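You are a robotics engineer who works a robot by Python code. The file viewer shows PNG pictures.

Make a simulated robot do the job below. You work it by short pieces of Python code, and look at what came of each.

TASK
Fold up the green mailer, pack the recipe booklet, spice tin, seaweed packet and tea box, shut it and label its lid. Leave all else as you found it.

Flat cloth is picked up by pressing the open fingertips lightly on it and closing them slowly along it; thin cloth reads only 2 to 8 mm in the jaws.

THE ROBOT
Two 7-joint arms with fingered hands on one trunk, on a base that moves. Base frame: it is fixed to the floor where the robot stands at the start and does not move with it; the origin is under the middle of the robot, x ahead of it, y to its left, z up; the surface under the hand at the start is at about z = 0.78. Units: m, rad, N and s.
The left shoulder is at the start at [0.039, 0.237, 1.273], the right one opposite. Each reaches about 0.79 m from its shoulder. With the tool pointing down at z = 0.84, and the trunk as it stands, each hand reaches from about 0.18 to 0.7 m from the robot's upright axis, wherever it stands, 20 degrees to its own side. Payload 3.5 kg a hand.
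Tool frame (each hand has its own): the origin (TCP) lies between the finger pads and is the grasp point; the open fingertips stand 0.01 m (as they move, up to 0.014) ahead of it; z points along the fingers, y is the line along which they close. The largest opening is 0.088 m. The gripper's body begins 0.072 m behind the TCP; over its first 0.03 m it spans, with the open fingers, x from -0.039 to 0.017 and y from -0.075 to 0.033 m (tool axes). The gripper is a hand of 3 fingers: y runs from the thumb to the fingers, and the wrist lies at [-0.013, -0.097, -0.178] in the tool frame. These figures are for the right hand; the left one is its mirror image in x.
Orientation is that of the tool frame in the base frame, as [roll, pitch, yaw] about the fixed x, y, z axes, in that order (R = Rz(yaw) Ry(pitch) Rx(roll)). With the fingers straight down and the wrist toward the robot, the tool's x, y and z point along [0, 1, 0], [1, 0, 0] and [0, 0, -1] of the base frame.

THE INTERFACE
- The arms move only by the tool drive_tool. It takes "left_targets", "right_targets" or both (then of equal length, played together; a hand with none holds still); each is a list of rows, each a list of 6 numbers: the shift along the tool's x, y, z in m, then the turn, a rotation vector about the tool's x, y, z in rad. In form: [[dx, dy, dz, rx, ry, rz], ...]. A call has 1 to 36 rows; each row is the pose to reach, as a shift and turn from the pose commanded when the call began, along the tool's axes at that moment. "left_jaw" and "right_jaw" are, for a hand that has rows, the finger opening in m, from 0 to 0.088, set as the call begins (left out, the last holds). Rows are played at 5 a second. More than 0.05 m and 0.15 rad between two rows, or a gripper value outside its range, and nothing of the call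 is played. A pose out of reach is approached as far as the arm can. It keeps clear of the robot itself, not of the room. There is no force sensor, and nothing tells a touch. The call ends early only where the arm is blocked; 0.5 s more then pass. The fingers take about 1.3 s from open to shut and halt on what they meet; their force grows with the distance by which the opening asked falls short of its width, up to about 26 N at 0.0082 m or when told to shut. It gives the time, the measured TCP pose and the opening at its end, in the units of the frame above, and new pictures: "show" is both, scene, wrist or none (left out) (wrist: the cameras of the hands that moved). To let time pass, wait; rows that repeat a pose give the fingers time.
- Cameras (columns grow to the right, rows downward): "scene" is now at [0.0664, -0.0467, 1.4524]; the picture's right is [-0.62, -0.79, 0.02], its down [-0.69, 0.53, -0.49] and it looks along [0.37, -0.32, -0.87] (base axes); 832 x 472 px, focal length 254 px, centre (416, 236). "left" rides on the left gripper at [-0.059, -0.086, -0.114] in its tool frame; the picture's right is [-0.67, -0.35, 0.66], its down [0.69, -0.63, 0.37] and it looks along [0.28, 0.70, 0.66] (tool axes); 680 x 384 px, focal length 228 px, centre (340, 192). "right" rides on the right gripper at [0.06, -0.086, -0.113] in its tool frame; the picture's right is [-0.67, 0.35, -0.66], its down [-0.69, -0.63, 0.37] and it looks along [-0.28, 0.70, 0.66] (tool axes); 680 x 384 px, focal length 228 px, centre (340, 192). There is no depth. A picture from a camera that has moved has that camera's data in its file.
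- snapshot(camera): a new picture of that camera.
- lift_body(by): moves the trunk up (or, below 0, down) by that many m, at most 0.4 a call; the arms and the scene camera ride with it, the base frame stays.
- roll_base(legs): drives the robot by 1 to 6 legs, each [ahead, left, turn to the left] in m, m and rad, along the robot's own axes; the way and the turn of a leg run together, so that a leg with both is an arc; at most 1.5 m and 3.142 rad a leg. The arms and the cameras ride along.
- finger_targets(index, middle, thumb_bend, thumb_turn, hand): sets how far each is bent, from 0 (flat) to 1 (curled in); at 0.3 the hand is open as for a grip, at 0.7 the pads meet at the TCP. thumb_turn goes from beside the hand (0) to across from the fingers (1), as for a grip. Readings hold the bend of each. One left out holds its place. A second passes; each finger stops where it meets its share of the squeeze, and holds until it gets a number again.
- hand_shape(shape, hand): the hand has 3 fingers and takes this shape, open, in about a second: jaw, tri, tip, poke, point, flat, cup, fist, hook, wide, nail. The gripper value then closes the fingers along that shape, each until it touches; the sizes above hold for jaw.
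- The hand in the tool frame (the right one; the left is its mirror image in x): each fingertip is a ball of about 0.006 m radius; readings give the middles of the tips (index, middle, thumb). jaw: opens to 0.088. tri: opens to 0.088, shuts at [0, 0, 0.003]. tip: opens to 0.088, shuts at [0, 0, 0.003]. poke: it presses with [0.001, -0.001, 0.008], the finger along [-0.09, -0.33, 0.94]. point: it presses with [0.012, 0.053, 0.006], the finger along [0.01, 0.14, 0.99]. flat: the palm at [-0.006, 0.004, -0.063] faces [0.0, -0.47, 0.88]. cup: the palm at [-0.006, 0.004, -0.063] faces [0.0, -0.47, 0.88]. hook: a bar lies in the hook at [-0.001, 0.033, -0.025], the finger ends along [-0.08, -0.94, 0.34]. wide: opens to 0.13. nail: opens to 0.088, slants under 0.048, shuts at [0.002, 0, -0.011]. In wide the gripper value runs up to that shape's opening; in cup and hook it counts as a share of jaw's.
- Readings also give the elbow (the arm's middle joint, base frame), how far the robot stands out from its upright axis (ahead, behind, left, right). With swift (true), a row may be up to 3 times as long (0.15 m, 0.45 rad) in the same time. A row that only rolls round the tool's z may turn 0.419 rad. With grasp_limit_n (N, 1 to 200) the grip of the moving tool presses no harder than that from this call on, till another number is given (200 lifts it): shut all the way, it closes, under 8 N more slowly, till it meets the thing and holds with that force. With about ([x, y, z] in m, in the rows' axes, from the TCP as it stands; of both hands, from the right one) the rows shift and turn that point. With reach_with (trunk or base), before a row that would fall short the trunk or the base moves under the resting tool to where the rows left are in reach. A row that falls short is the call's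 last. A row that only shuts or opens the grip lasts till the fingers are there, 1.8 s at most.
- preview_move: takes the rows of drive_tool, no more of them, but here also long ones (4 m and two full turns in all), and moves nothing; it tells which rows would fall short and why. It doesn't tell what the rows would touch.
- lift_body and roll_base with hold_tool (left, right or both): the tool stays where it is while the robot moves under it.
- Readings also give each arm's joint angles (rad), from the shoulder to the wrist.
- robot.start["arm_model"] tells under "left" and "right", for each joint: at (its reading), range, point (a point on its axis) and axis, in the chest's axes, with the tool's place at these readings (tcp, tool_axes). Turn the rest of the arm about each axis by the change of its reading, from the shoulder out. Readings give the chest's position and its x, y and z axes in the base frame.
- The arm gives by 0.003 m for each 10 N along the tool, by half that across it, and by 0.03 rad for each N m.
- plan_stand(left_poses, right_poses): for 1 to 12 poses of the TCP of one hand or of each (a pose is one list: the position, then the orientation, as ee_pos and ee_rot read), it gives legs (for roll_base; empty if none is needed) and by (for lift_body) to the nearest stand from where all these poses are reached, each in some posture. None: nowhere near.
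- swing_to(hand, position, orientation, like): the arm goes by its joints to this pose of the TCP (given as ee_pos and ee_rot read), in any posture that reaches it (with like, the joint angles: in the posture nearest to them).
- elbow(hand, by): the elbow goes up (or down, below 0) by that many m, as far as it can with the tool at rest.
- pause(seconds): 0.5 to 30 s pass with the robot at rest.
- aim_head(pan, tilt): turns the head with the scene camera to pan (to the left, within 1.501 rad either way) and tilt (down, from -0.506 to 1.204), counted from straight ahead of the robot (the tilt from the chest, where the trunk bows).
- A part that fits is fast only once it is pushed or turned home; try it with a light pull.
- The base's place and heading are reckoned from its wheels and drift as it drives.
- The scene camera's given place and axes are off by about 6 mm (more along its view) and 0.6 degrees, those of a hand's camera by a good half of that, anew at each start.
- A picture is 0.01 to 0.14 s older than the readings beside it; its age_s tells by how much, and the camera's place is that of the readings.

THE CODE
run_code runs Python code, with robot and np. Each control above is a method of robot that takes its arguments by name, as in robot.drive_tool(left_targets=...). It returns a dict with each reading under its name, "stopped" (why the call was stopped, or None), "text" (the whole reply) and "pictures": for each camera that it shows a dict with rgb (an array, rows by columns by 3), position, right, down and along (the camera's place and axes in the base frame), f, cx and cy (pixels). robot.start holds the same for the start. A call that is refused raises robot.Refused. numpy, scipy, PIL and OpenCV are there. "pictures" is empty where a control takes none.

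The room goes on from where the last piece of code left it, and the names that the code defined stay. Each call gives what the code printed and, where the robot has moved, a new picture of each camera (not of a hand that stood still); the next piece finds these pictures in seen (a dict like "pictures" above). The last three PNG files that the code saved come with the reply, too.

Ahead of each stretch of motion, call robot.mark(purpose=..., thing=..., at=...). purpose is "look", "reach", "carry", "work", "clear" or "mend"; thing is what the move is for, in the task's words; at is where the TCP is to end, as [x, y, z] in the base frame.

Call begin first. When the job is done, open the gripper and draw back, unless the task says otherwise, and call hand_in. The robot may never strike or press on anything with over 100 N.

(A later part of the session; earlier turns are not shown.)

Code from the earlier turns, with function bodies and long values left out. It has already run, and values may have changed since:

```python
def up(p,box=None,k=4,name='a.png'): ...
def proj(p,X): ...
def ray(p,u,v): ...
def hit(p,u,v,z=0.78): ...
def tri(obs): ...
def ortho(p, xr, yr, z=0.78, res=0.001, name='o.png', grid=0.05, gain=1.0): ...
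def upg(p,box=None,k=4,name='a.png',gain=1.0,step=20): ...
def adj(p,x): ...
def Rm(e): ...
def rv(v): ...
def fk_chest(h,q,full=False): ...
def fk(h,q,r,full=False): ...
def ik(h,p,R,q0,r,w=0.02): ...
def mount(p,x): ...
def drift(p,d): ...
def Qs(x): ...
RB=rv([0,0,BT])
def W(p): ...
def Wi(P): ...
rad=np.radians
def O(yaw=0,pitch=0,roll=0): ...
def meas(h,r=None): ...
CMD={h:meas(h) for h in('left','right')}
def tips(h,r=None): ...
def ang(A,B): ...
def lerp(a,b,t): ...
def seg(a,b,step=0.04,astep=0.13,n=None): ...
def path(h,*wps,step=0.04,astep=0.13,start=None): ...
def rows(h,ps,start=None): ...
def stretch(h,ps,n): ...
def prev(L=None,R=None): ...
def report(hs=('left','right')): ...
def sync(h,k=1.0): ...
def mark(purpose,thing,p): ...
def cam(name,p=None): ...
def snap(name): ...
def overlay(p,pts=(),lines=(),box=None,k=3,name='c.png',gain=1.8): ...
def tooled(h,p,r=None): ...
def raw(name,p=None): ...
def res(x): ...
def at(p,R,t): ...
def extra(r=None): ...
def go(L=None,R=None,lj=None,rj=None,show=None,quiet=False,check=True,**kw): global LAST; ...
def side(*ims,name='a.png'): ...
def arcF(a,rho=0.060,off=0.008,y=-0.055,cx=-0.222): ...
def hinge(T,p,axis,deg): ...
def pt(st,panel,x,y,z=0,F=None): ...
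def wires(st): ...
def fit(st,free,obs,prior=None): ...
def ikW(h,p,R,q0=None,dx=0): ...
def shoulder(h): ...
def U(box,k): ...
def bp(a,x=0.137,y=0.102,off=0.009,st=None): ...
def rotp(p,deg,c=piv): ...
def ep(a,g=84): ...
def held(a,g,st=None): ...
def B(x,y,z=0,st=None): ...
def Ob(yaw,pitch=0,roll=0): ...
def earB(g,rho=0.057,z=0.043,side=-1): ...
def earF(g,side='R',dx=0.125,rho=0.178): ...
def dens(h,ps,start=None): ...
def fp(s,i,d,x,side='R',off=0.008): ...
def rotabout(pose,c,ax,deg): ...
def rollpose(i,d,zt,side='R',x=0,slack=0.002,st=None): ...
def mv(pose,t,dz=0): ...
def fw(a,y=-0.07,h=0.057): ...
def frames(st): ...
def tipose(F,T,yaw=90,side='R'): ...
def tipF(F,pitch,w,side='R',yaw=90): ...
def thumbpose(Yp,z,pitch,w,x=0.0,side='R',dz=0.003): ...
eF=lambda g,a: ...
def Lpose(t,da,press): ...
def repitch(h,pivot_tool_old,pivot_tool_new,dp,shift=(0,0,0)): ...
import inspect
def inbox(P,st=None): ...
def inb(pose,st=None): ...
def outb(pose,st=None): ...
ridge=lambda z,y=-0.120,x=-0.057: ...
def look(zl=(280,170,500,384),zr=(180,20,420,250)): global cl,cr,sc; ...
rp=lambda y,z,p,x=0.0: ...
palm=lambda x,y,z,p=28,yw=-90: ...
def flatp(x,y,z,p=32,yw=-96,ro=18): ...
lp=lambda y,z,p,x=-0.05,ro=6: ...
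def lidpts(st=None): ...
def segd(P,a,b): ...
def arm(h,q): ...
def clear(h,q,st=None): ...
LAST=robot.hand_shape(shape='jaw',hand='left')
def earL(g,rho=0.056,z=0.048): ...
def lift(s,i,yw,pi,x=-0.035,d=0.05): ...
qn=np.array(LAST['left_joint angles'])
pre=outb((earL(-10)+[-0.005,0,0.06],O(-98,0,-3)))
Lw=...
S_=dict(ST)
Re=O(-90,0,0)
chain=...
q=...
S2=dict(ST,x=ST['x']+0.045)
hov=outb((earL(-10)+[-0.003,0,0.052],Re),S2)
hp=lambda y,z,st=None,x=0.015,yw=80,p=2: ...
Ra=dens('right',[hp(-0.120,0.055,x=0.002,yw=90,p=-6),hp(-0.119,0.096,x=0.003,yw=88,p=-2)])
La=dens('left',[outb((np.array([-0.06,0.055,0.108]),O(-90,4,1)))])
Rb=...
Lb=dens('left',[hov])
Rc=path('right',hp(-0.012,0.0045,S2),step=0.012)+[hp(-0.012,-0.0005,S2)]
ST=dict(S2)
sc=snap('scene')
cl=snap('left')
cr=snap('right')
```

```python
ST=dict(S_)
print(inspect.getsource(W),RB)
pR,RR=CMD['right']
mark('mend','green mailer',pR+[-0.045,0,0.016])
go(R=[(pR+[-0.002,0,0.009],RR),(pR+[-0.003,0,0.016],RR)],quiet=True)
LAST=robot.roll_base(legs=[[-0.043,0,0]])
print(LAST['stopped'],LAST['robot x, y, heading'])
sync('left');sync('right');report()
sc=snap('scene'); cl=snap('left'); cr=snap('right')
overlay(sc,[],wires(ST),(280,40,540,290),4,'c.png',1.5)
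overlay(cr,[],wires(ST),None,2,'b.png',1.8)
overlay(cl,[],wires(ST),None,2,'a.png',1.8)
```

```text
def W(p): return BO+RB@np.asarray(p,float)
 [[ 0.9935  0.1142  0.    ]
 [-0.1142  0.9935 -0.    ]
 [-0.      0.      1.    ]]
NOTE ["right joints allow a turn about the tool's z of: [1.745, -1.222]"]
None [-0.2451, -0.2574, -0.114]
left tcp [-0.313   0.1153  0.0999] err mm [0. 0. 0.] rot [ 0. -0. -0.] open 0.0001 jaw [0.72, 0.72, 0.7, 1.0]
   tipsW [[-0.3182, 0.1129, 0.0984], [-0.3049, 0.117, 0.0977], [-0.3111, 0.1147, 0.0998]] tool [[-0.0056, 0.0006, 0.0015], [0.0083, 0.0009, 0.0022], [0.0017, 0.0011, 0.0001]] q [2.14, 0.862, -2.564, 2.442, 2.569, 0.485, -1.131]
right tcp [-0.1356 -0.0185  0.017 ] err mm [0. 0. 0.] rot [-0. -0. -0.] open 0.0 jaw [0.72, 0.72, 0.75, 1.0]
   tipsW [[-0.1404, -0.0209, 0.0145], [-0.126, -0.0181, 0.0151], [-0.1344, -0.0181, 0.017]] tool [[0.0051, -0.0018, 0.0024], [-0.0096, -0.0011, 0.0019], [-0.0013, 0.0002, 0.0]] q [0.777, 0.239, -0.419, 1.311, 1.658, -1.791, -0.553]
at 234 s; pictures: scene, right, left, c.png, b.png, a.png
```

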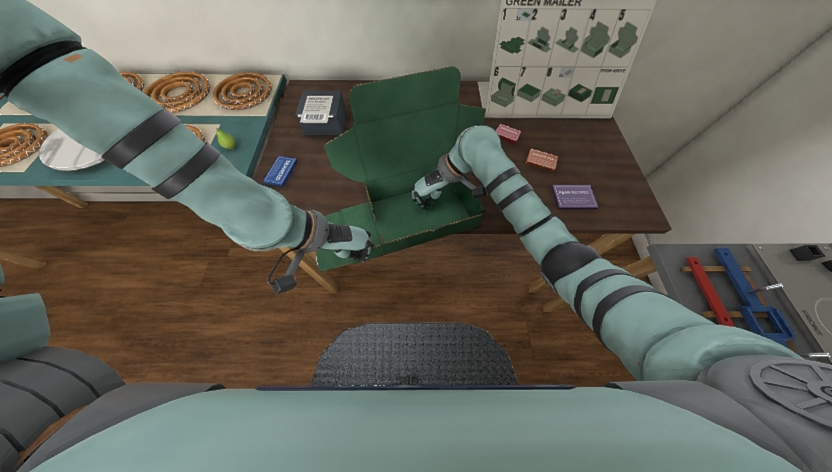

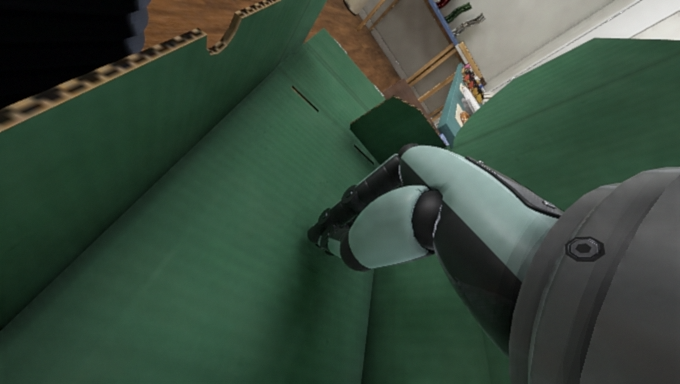

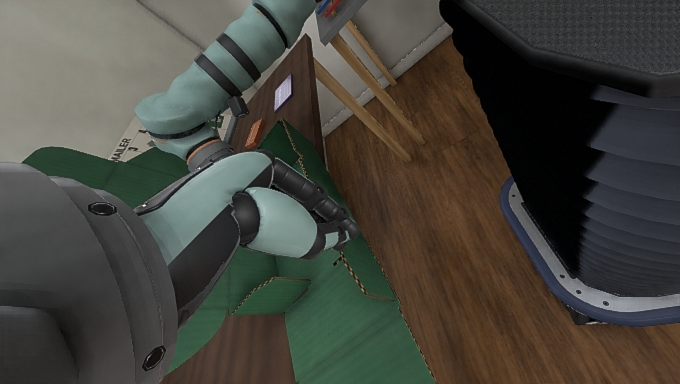

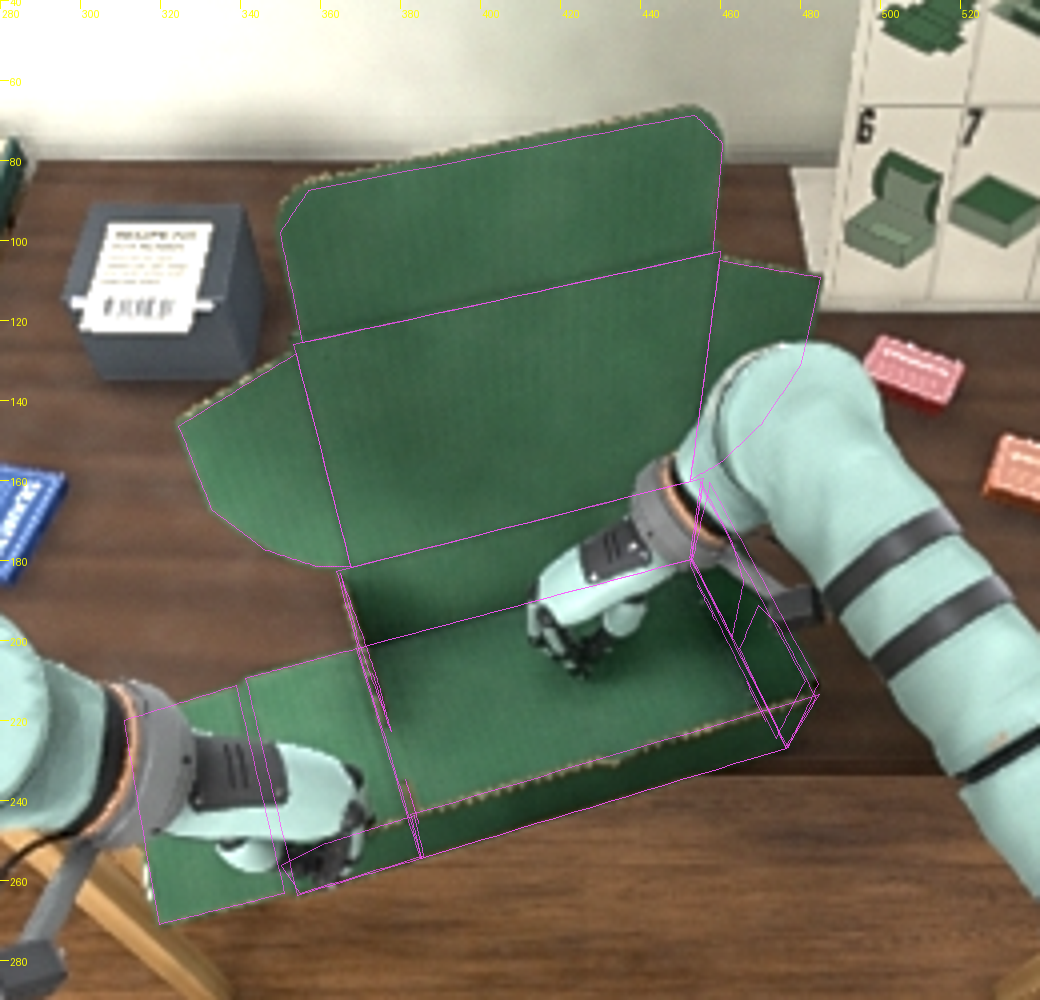

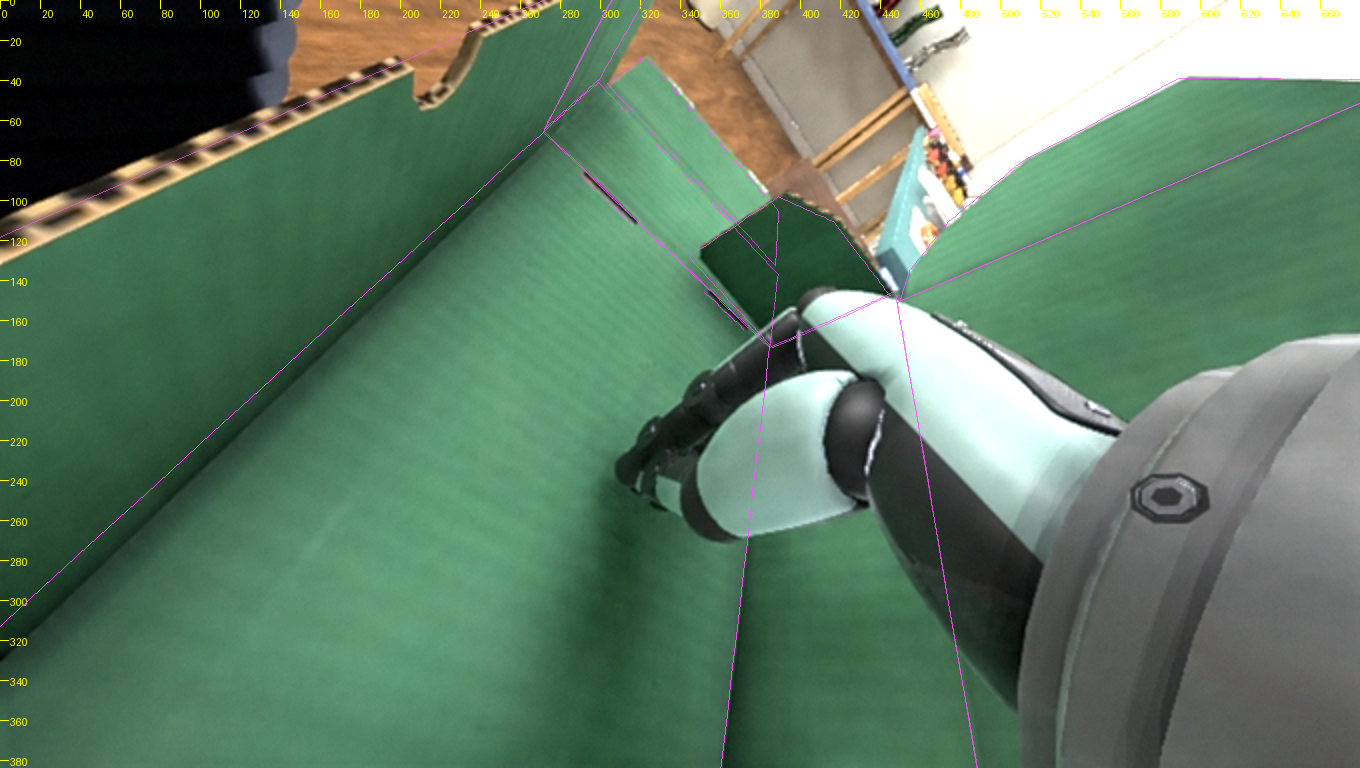

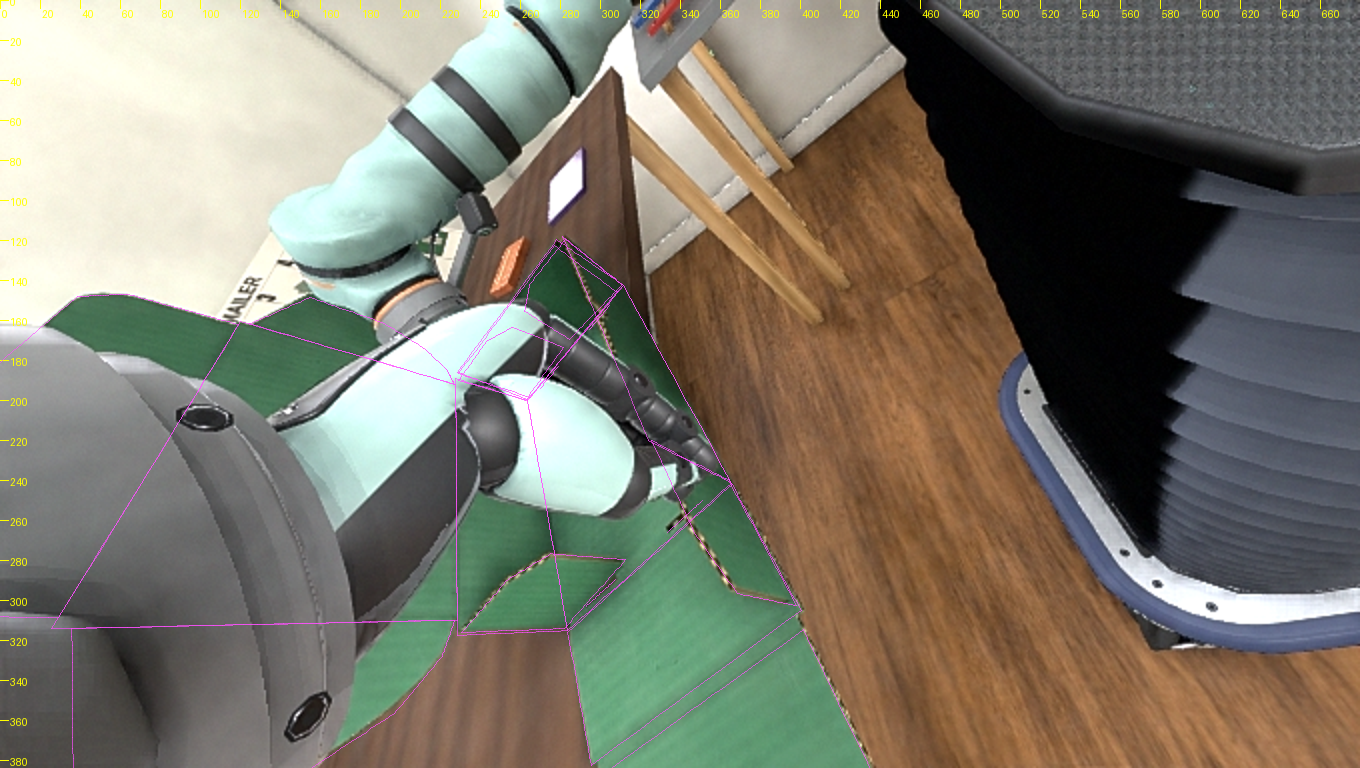

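```python
hold=hp(-0.012,-0.001)
mark('work','green mailer',outb((earL(158),Re))[0])
Lw=[outb((earL(-10)+[-0.002,0,0.03],Re)),outb((earL(-10)+[0,0,0.008],Re)),outb((earL(-4),Re))]+[outb((earL(g),Re)) for g in(14,34,54,74,94,112,128,142,152,158)]
Rw=[hp(-0.012,0.008),hp(-0.012,0.002),hold]; Rw+=[hold]*(len(Lw)-3)
go(L=Lw,R=Rw)
ST['eFL']=155
sc=snap('scene'); cl=snap('left'); cr=snap('right')
overlay(sc,[],wires(ST),(280,100,540,290),4,'c.png',1.5)
overlay(cr,[],wires(ST),(100,0,500,250),3,'b.png',1.8)
overlay(cl,[],wires(ST),(200,80,520,384),3.5,'a.png',1.8)
```

```text
NOTE ["left joints allow a turn about the tool's z of: [4.363, -0.524]", "right joints allow a turn about the tool's z of: [1.745, -1.047]"]
t 236.5
left tcp [-0.2163  0.045   0.0471] err mm [ 2.4  0.6 -0.9] rot [-0.   0.1  0.1] open 0.0001 jaw [0.72, 0.72, 0.7, 1.0]
   tipsW [[-0.2212, 0.0436, 0.0452], [-0.2072, 0.0479, 0.0444], [-0.2143, 0.0445, 0.047]] tool [[-0.0051, -0.0002, 0.0019], [0.0095, 0.0002, 0.0027], [0.0017, 0.0011, 0.0001]] q [1.972, 0.602, -2.386, 1.962, 2.559, 0.264, -0.84]
right tcp [-0.1298 -0.0167  0.0074] err mm [2.1 1.4 8.4] rot [-0.  -0.1  0. ] open 0.0 jaw [0.72, 0.72, 0.75, 1.0]
   tipsW [[-0.1346, -0.0191, 0.0049], [-0.1201, -0.0163, 0.0055], [-0.1285, -0.0163, 0.0074]] tool [[0.0051, -0.0018, 0.0024], [-0.0096, -0.0011, 0.0019], [-0.0013, 0.0002, 0.0]] q [0.789, 0.223, -0.414, 1.248, 1.644, -1.765, -0.606]
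at 236 s; pictures: scene, right, left, c.png, b.png, a.png
```

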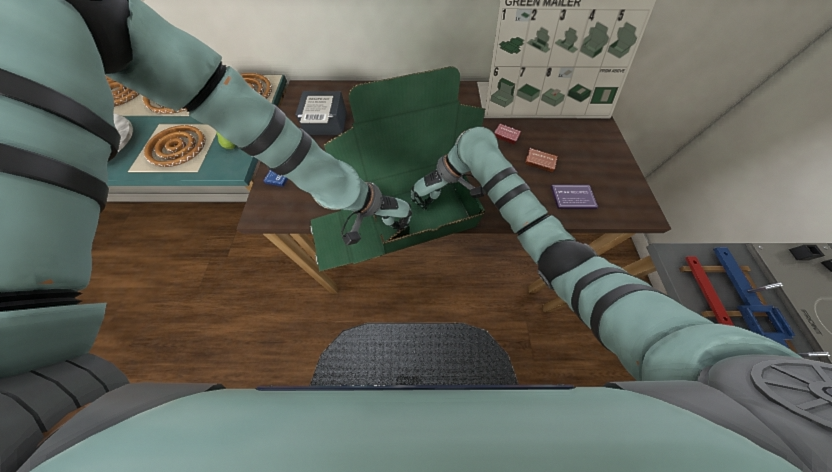

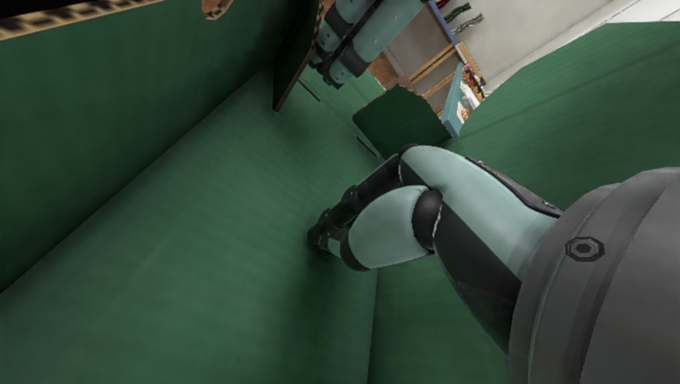

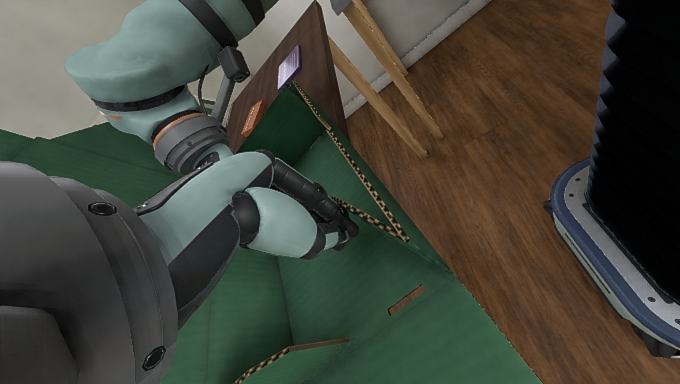

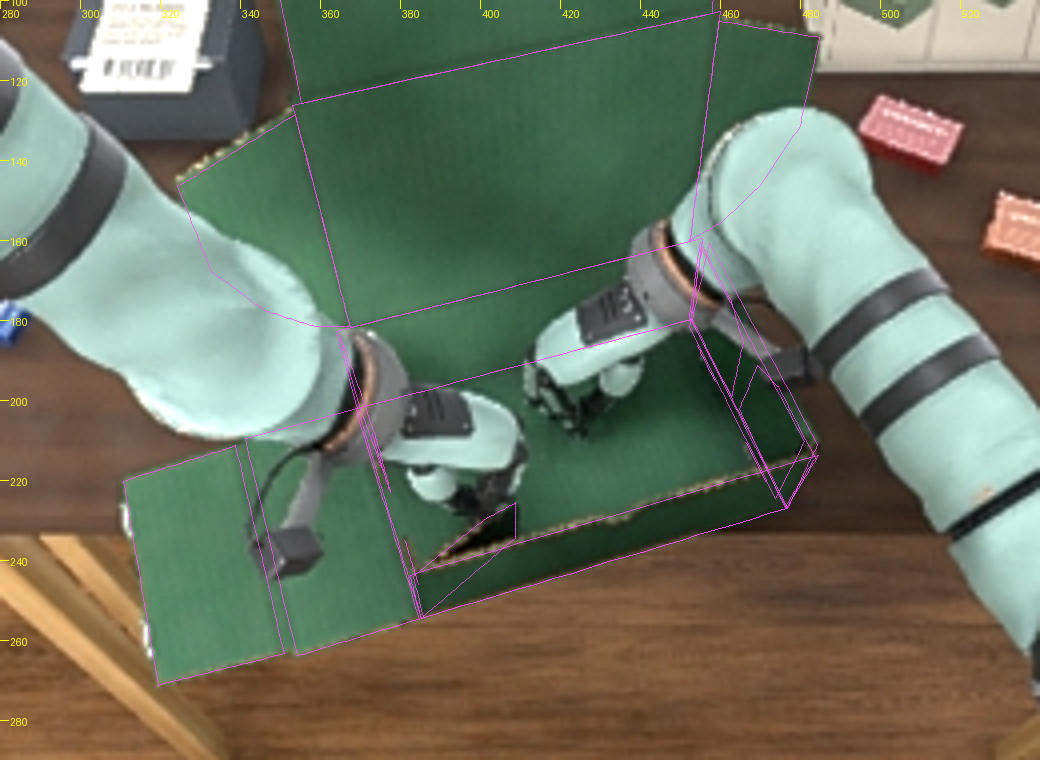

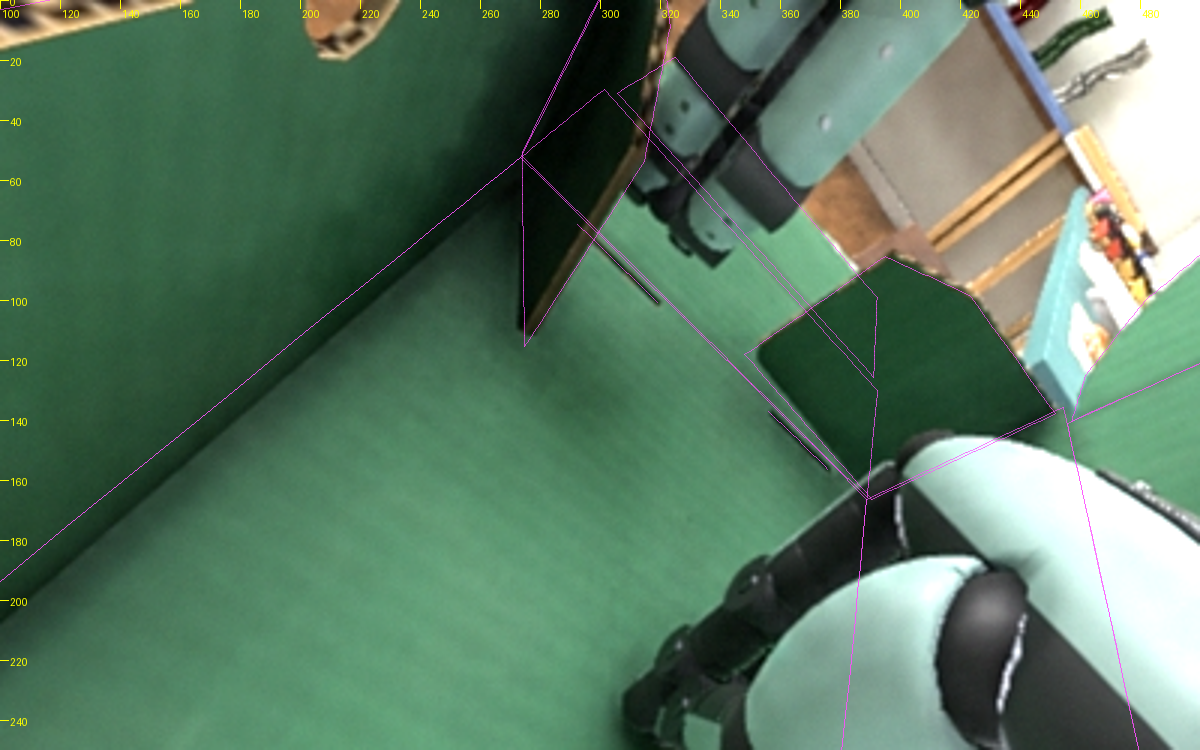

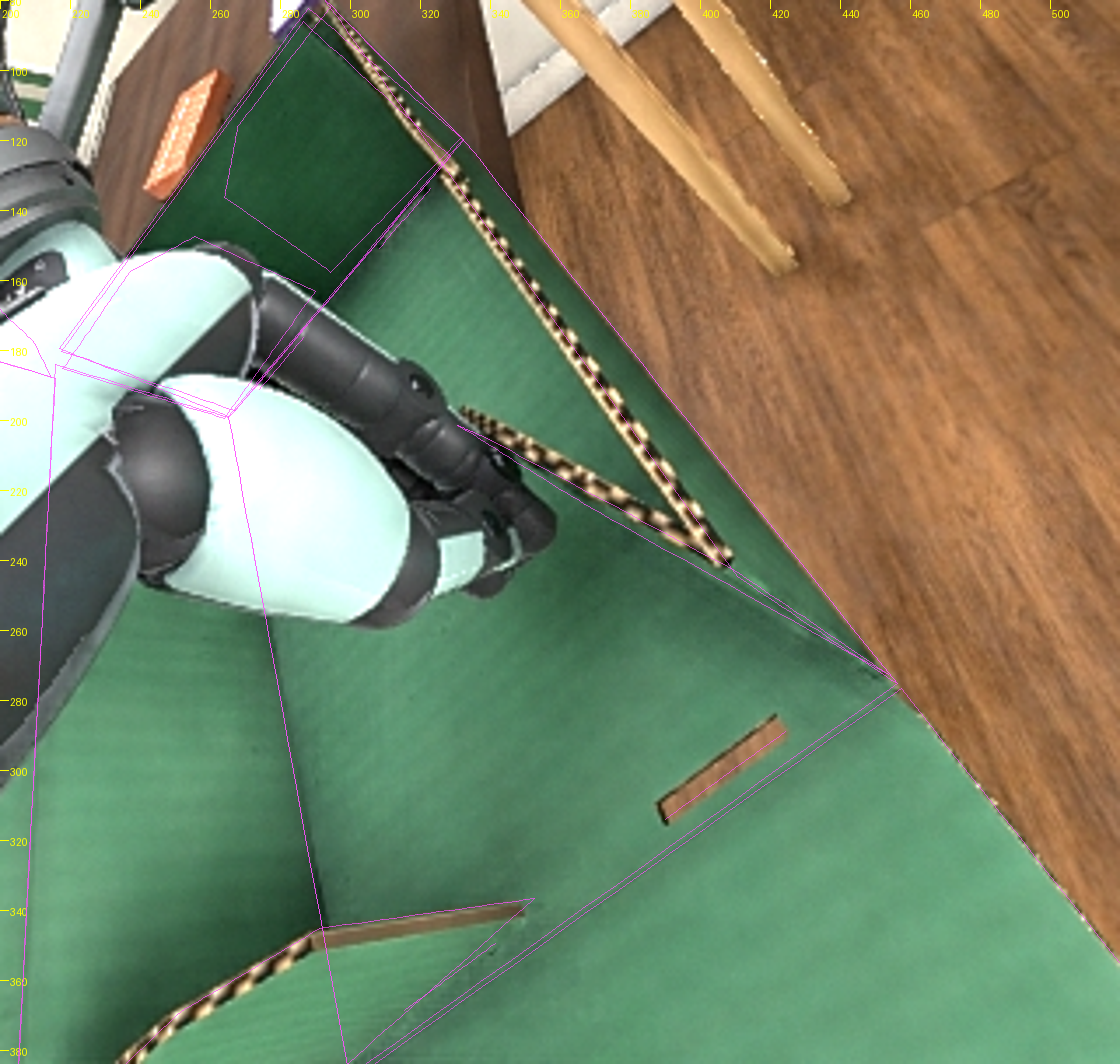

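```python
mark('clear','green mailer',B(-0.06,0.24,0.06))
Lw=[outb((earL(g),Re)) for g in(140,118,96)]+[outb((earL(78)+[0,0.006,0.004],O(-88,3))),outb((np.array([-0.05,0.195,0.058]),O(-84,8)))]
go(L=Lw)
sc=snap('scene'); cl=snap('left'); cr=snap('right')
ST['eFL']=90; ST['eBL']=90
overlay(cr,[],wires(ST),(200,0,480,200),4,'b.png',1.8)
overlay(cl,[],wires(ST),(150,60,520,384),3,'a.png',1.8)
overlay(sc,[],wires(ST),(300,150,440,290),6,'c.png',1.5)
```

```text
NOTE ["left joints allow a turn about the tool's z of: [4.538, -1.047]"]
t 238.0
left tcp [-0.2577  0.1589  0.057 ] err mm [ 1.3  1.2 -1. ] rot [0.1 0.1 0.3] open 0.0001 jaw [0.72, 0.72, 0.7, 1.0]
   tipsW [[-0.2624, 0.1567, 0.0551], [-0.2489, 0.1623, 0.0543], [-0.2557, 0.1586, 0.0571]] tool [[-0.0051, -0.0002, 0.0019], [0.0095, 0.0002, 0.0027], [0.0017, 0.0011, 0.0001]] q [1.782, 1.136, -2.398, 2.217, 2.269, 0.33, -1.016]
at 238 s; pictures: scene, left, b.png, a.png, c.png
```

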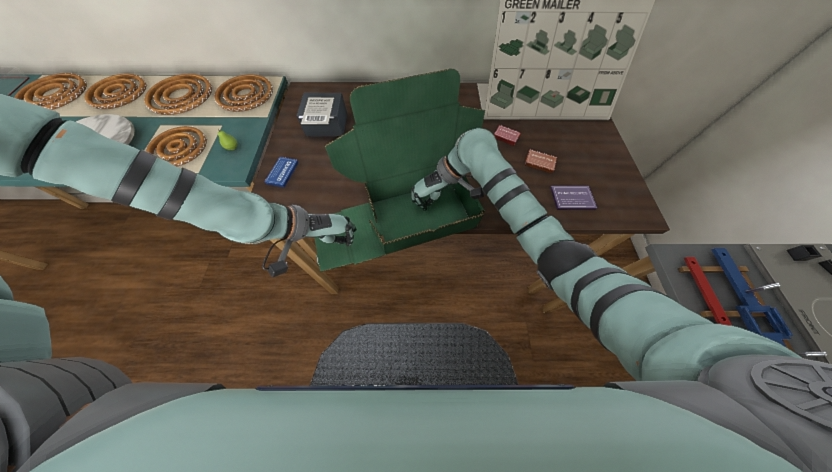

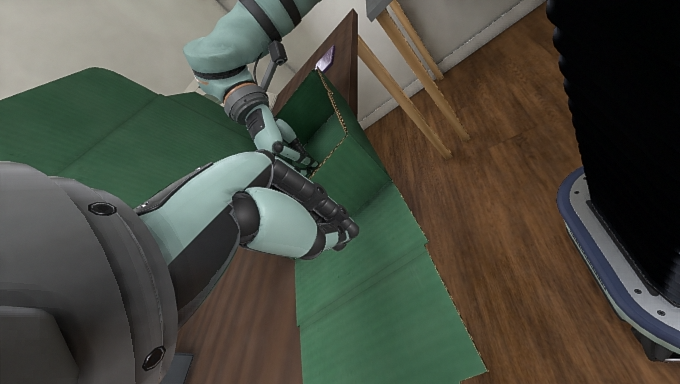

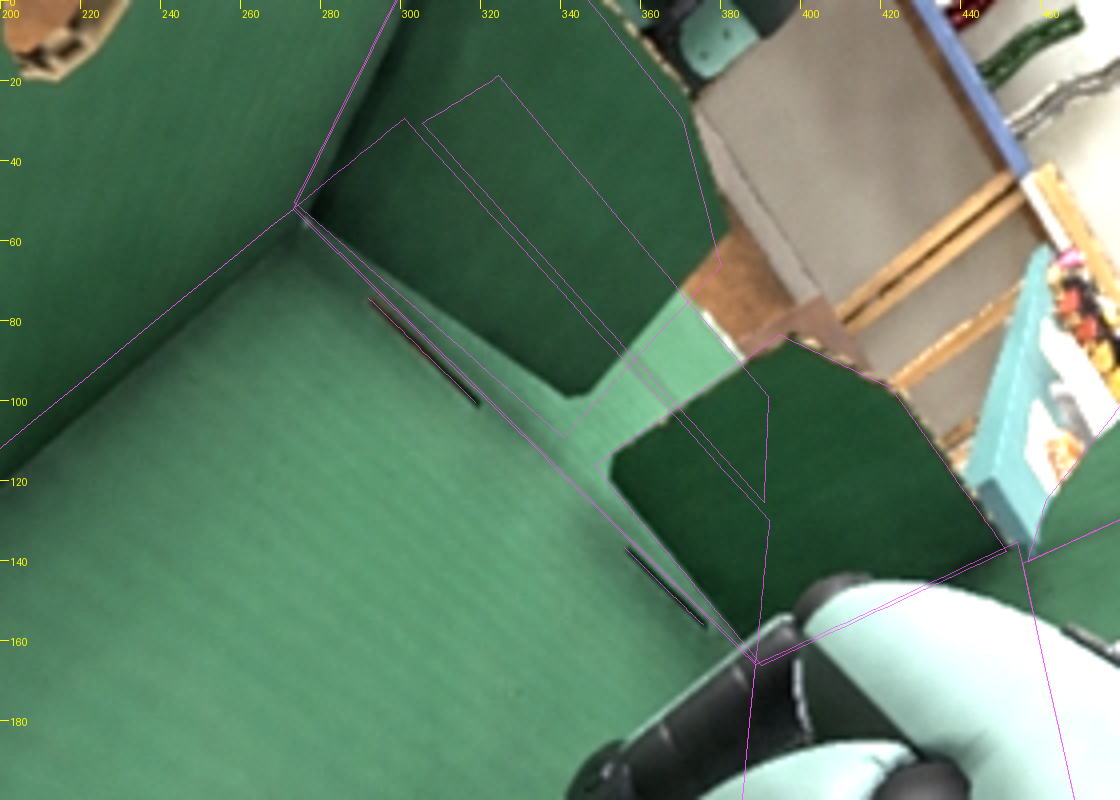

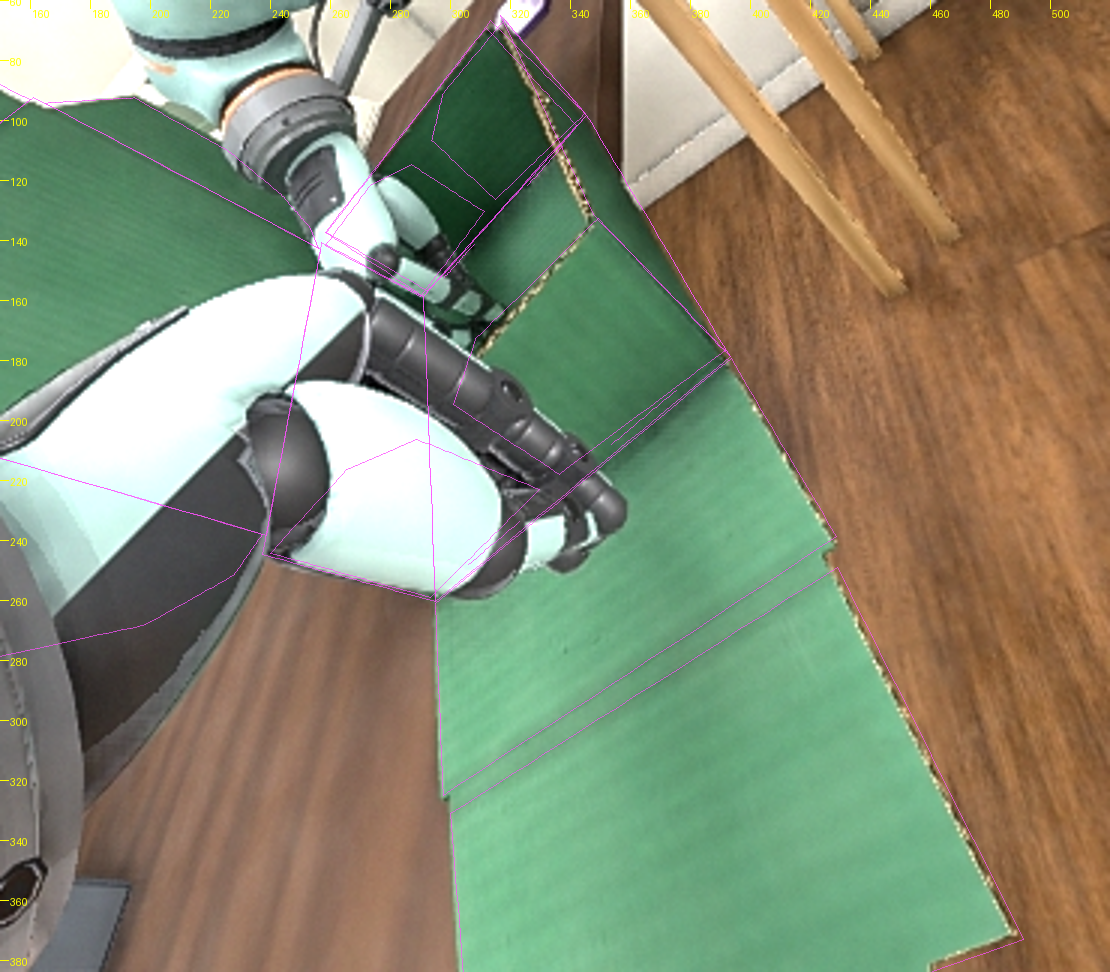

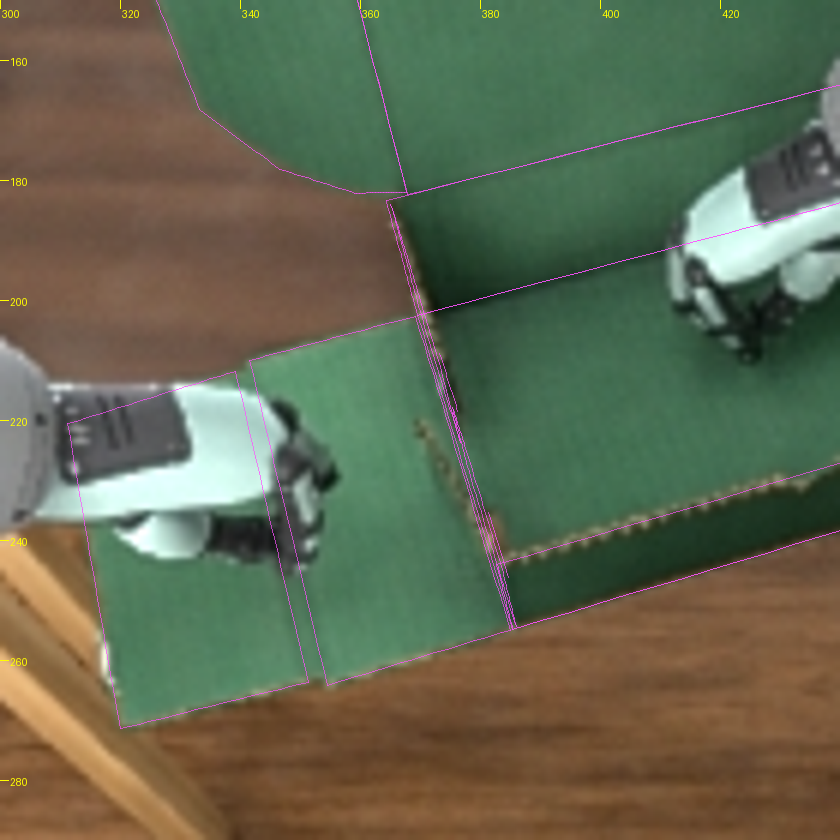

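```python
def earL(g,rho=0.056,z=0.048):
    off=np.interp(g,[-10,0,45,90,155,180],[0.017,0.017,0.021,0.022,0.018,0.015]); g=rad(g)
    return np.array([-0.0807-z*0.095+rho*np.sin(g)-off*np.cos(g),0.120+rho*np.cos(g)+off*np.sin(g),z])
mark('mend','green mailer',outb((earL(176),Re))[0])
Lw=[outb((earL(72)+[0,0.006,0.004],O(-88,3)))]+[outb((earL(g),Re)) for g in(92,115,138,156,168,176)]
go(L=Lw)
cl=snap('left'); cr=snap('right'); ST['eFL']=174
overlay(cl,[],wires(ST),(200,80,520,384),3.5,'a.png',1.8)
```

```text
NOTE ["left joints allow a turn about the tool's z of: [4.363, -0.524]"]
t 239.6
left tcp [-0.2302  0.0318  0.047 ] err mm [ 2.9  2.3 -1. ] rot [0.  0.1 0. ] open 0.0001 jaw [0.72, 0.72, 0.7, 1.0]
   tipsW [[-0.2351, 0.0303, 0.0451], [-0.2211, 0.0346, 0.0443], [-0.2282, 0.0313, 0.0469]] tool [[-0.0051, -0.0002, 0.0019], [0.0095, 0.0002, 0.0027], [0.0017, 0.0011, 0.0001]] q [2.004, 0.531, -2.407, 1.986, 2.559, 0.337, -0.813]
at 240 s; pictures: scene, left, a.png
```

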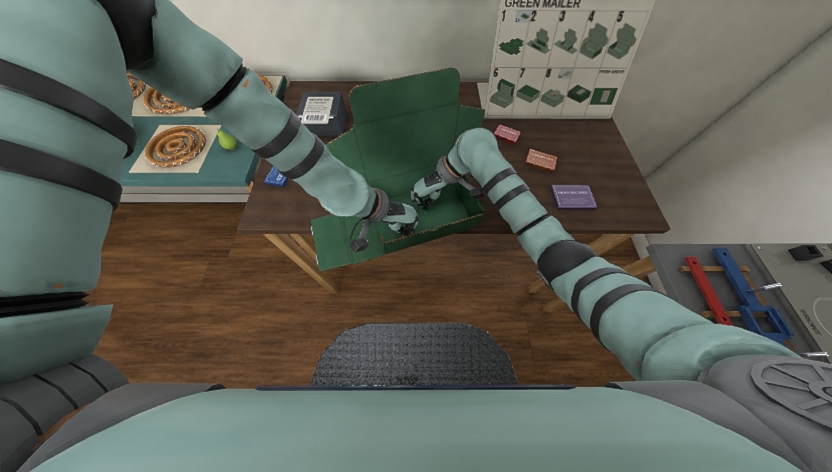

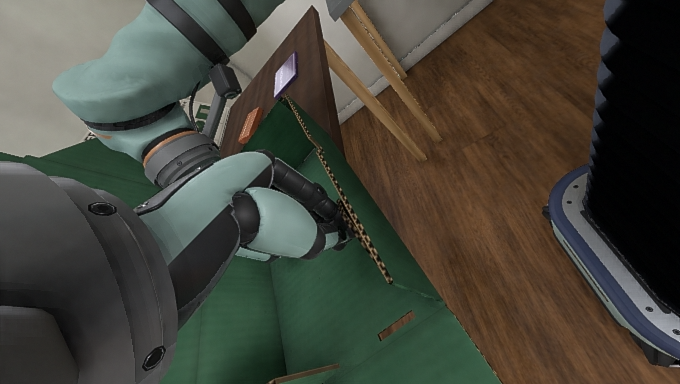

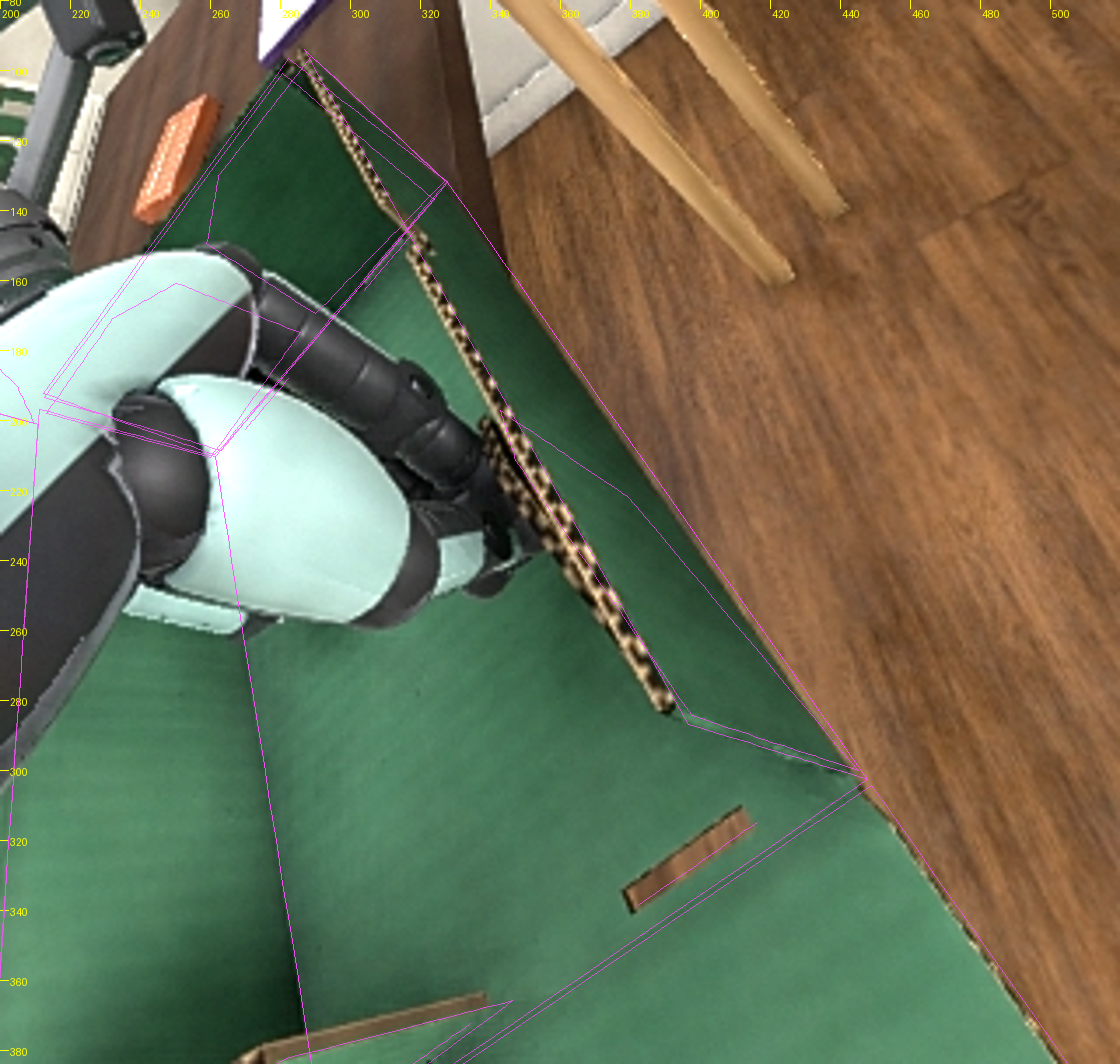

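```python
mark('reach','green mailer',lift(-12,0,-45,64,-0.04)[0])
L1=[outb((earL(g),Re)) for g in(160,138,114,94)]+[outb((earL(80)+[0,0.01,0.004],O(-88,3)))]
L2=dens('left',[outb((np.array([-0.06,0.22,0.06]),O(-80,12))),outb((np.array([-0.10,0.30,0.03]),O(-62,38))),lift(-2,0,-50,56,-0.115,0.105),lift(-12,0,-45,64,-0.095,0.085),lift(-12,0,-45,64,-0.04)],start=L1[-1])
for P in L2:
    p,R=inb(P); print(p.round(3),'F',(p+R@[0.002,0.05,0.003]).round(3),'T',(p+R@[0,-0.05,0.001]).round(3),'knuckle',(p+R@[0.002,0.058,-0.03]).round(3),'camW',(P[0]+P[1]@[-0.059,-0.086,-0.114]).round(3))
print(prev(L=L1+L2))
```

```text
[-0.047  0.191  0.056] F [-0.04   0.141  0.06 ] T [-0.052  0.24   0.048] knuckle [-0.039  0.137  0.093] camW [-0.35   0.221  0.158]
[-0.06  0.22  0.06] F [-0.049  0.172  0.067] T [-0.068  0.268  0.049] knuckle [-0.049  0.171  0.101] camW [-0.38   0.245  0.154]
[-0.07   0.24   0.052] F [-0.056  0.194  0.066] T [-0.082  0.286  0.036] knuckle [-0.057  0.196  0.099] camW [-0.407  0.26   0.133]
[-0.08   0.26   0.045] F [-0.063  0.216  0.063] T [-0.094  0.303  0.023] knuckle [-0.066  0.223  0.097] camW [-0.433  0.273  0.111]
[-0.09   0.28   0.037] F [-0.071  0.24   0.061] T [-0.106  0.319  0.011] knuckle [-0.075  0.25   0.093] camW [-0.457  0.284  0.089]
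[-0.1   0.3   0.03] F [-0.079  0.265  0.058] T [-0.118  0.334 -0.002] knuckle [-0.085  0.277  0.089] camW [-0.48   0.294  0.067]
[-0.112  0.31   0.002] F [-0.09   0.279  0.035] T [-0.13   0.341 -0.033] knuckle [-0.1    0.294  0.064] camW [-0.501  0.292  0.024]
[-0.124  0.321 -0.026] F [-0.102  0.294  0.01 ] T [-0.142  0.346 -0.065] knuckle [-0.114  0.31   0.038] camW [-0.519  0.289 -0.019]
[-0.136  0.331 -0.054] F [-0.115  0.309 -0.014] T [-0.153  0.352 -0.096] knuckle [-0.13   0.327  0.011] camW [-0.536  0.284 -0.061]
[-0.125  0.316 -0.07 ] F [-0.105  0.297 -0.028] T [-0.141  0.334 -0.114] knuckle [-0.121  0.315 -0.005] camW [-0.521  0.266 -0.087]
[-0.114  0.301 -0.086] F [-0.095  0.285 -0.042] T [-0.129  0.315 -0.131] knuckle [-0.113  0.303 -0.021] camW [-0.505  0.247 -0.113]
[-0.086  0.283 -0.082] F [-0.067  0.267 -0.039] T [-0.101  0.298 -0.128] knuckle [-0.086  0.286 -0.017] camW [-0.473  0.24  -0.11 ]
[-0.059  0.266 -0.079] F [-0.04   0.25  -0.035] T [-0.074  0.281 -0.124] knuckle [-0.058  0.269 -0.013] camW [-0.442  0.232 -0.106]
every row is in reach
left fingertips at the last pose, as now bent (base frame): [[0.108, -0.084, 0.703], [0.115, -0.073, 0.703], [0.111, -0.078, 0.706]]
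at 240 s; pictures: scene
```

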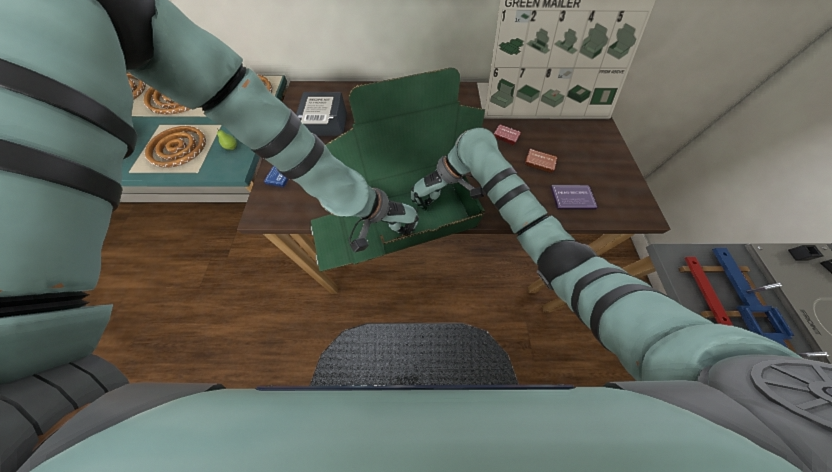

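```python
go(L=L1,quiet=True)
go(L=L2,lj=0.088)
report(['right'])
ST['eFL']=88
sc=snap('scene'); cl=snap('left'); cr=snap('right')
overlay(cr,[],wires(ST),(200,0,480,200),4,'b.png',1.8)
overlay(cl,[],wires(ST),None,2,'a.png',1.8)
overlay(sc,[],wires(ST),(280,150,440,310),6,'c.png',1.5)
```

```text
NOTE ["left joints allow a turn about the tool's z of: [4.363, -0.698]"]
NOTE ["left joints allow a turn about the tool's z of: [2.094, -2.967]"]
t 244.9
left tcp [-0.2891  0.2237 -0.0803] err mm [ 0.8  1.2 -1.8] rot [-0.2  0.1  0.2] open 0.0818 jaw [0.31, 0.3, 0.34, 0.97]
   tipsW [[-0.2703, 0.2089, -0.0376], [-0.2629, 0.2213, -0.0367], [-0.3078, 0.2328, -0.1252]] tool [[-0.0051, 0.0486, 0.0023], [0.0093, 0.05, 0.0029], [0.0, -0.0495, 0.0009]] q [0.476, 0.85, -1.792, 1.421, 0.827, 1.838, -1.061]
right tcp [-0.1295 -0.0163  0.0073] err mm [2.3 1.9 8.3] rot [-0.  -0.1  0. ] open 0.0 jaw [0.72, 0.72, 0.75, 1.0]
   tipsW [[-0.1343, -0.0187, 0.0048], [-0.1199, -0.0159, 0.0054], [-0.1283, -0.0159, 0.0073]] tool [[0.0051, -0.0018, 0.0024], [-0.0096, -0.0011, 0.0019], [-0.0013, 0.0002, 0.0]] q [0.791, 0.222, -0.412, 1.237, 1.641, -1.761, -0.614]
at 245 s; pictures: scene, left, b.png, a.png, c.png
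```

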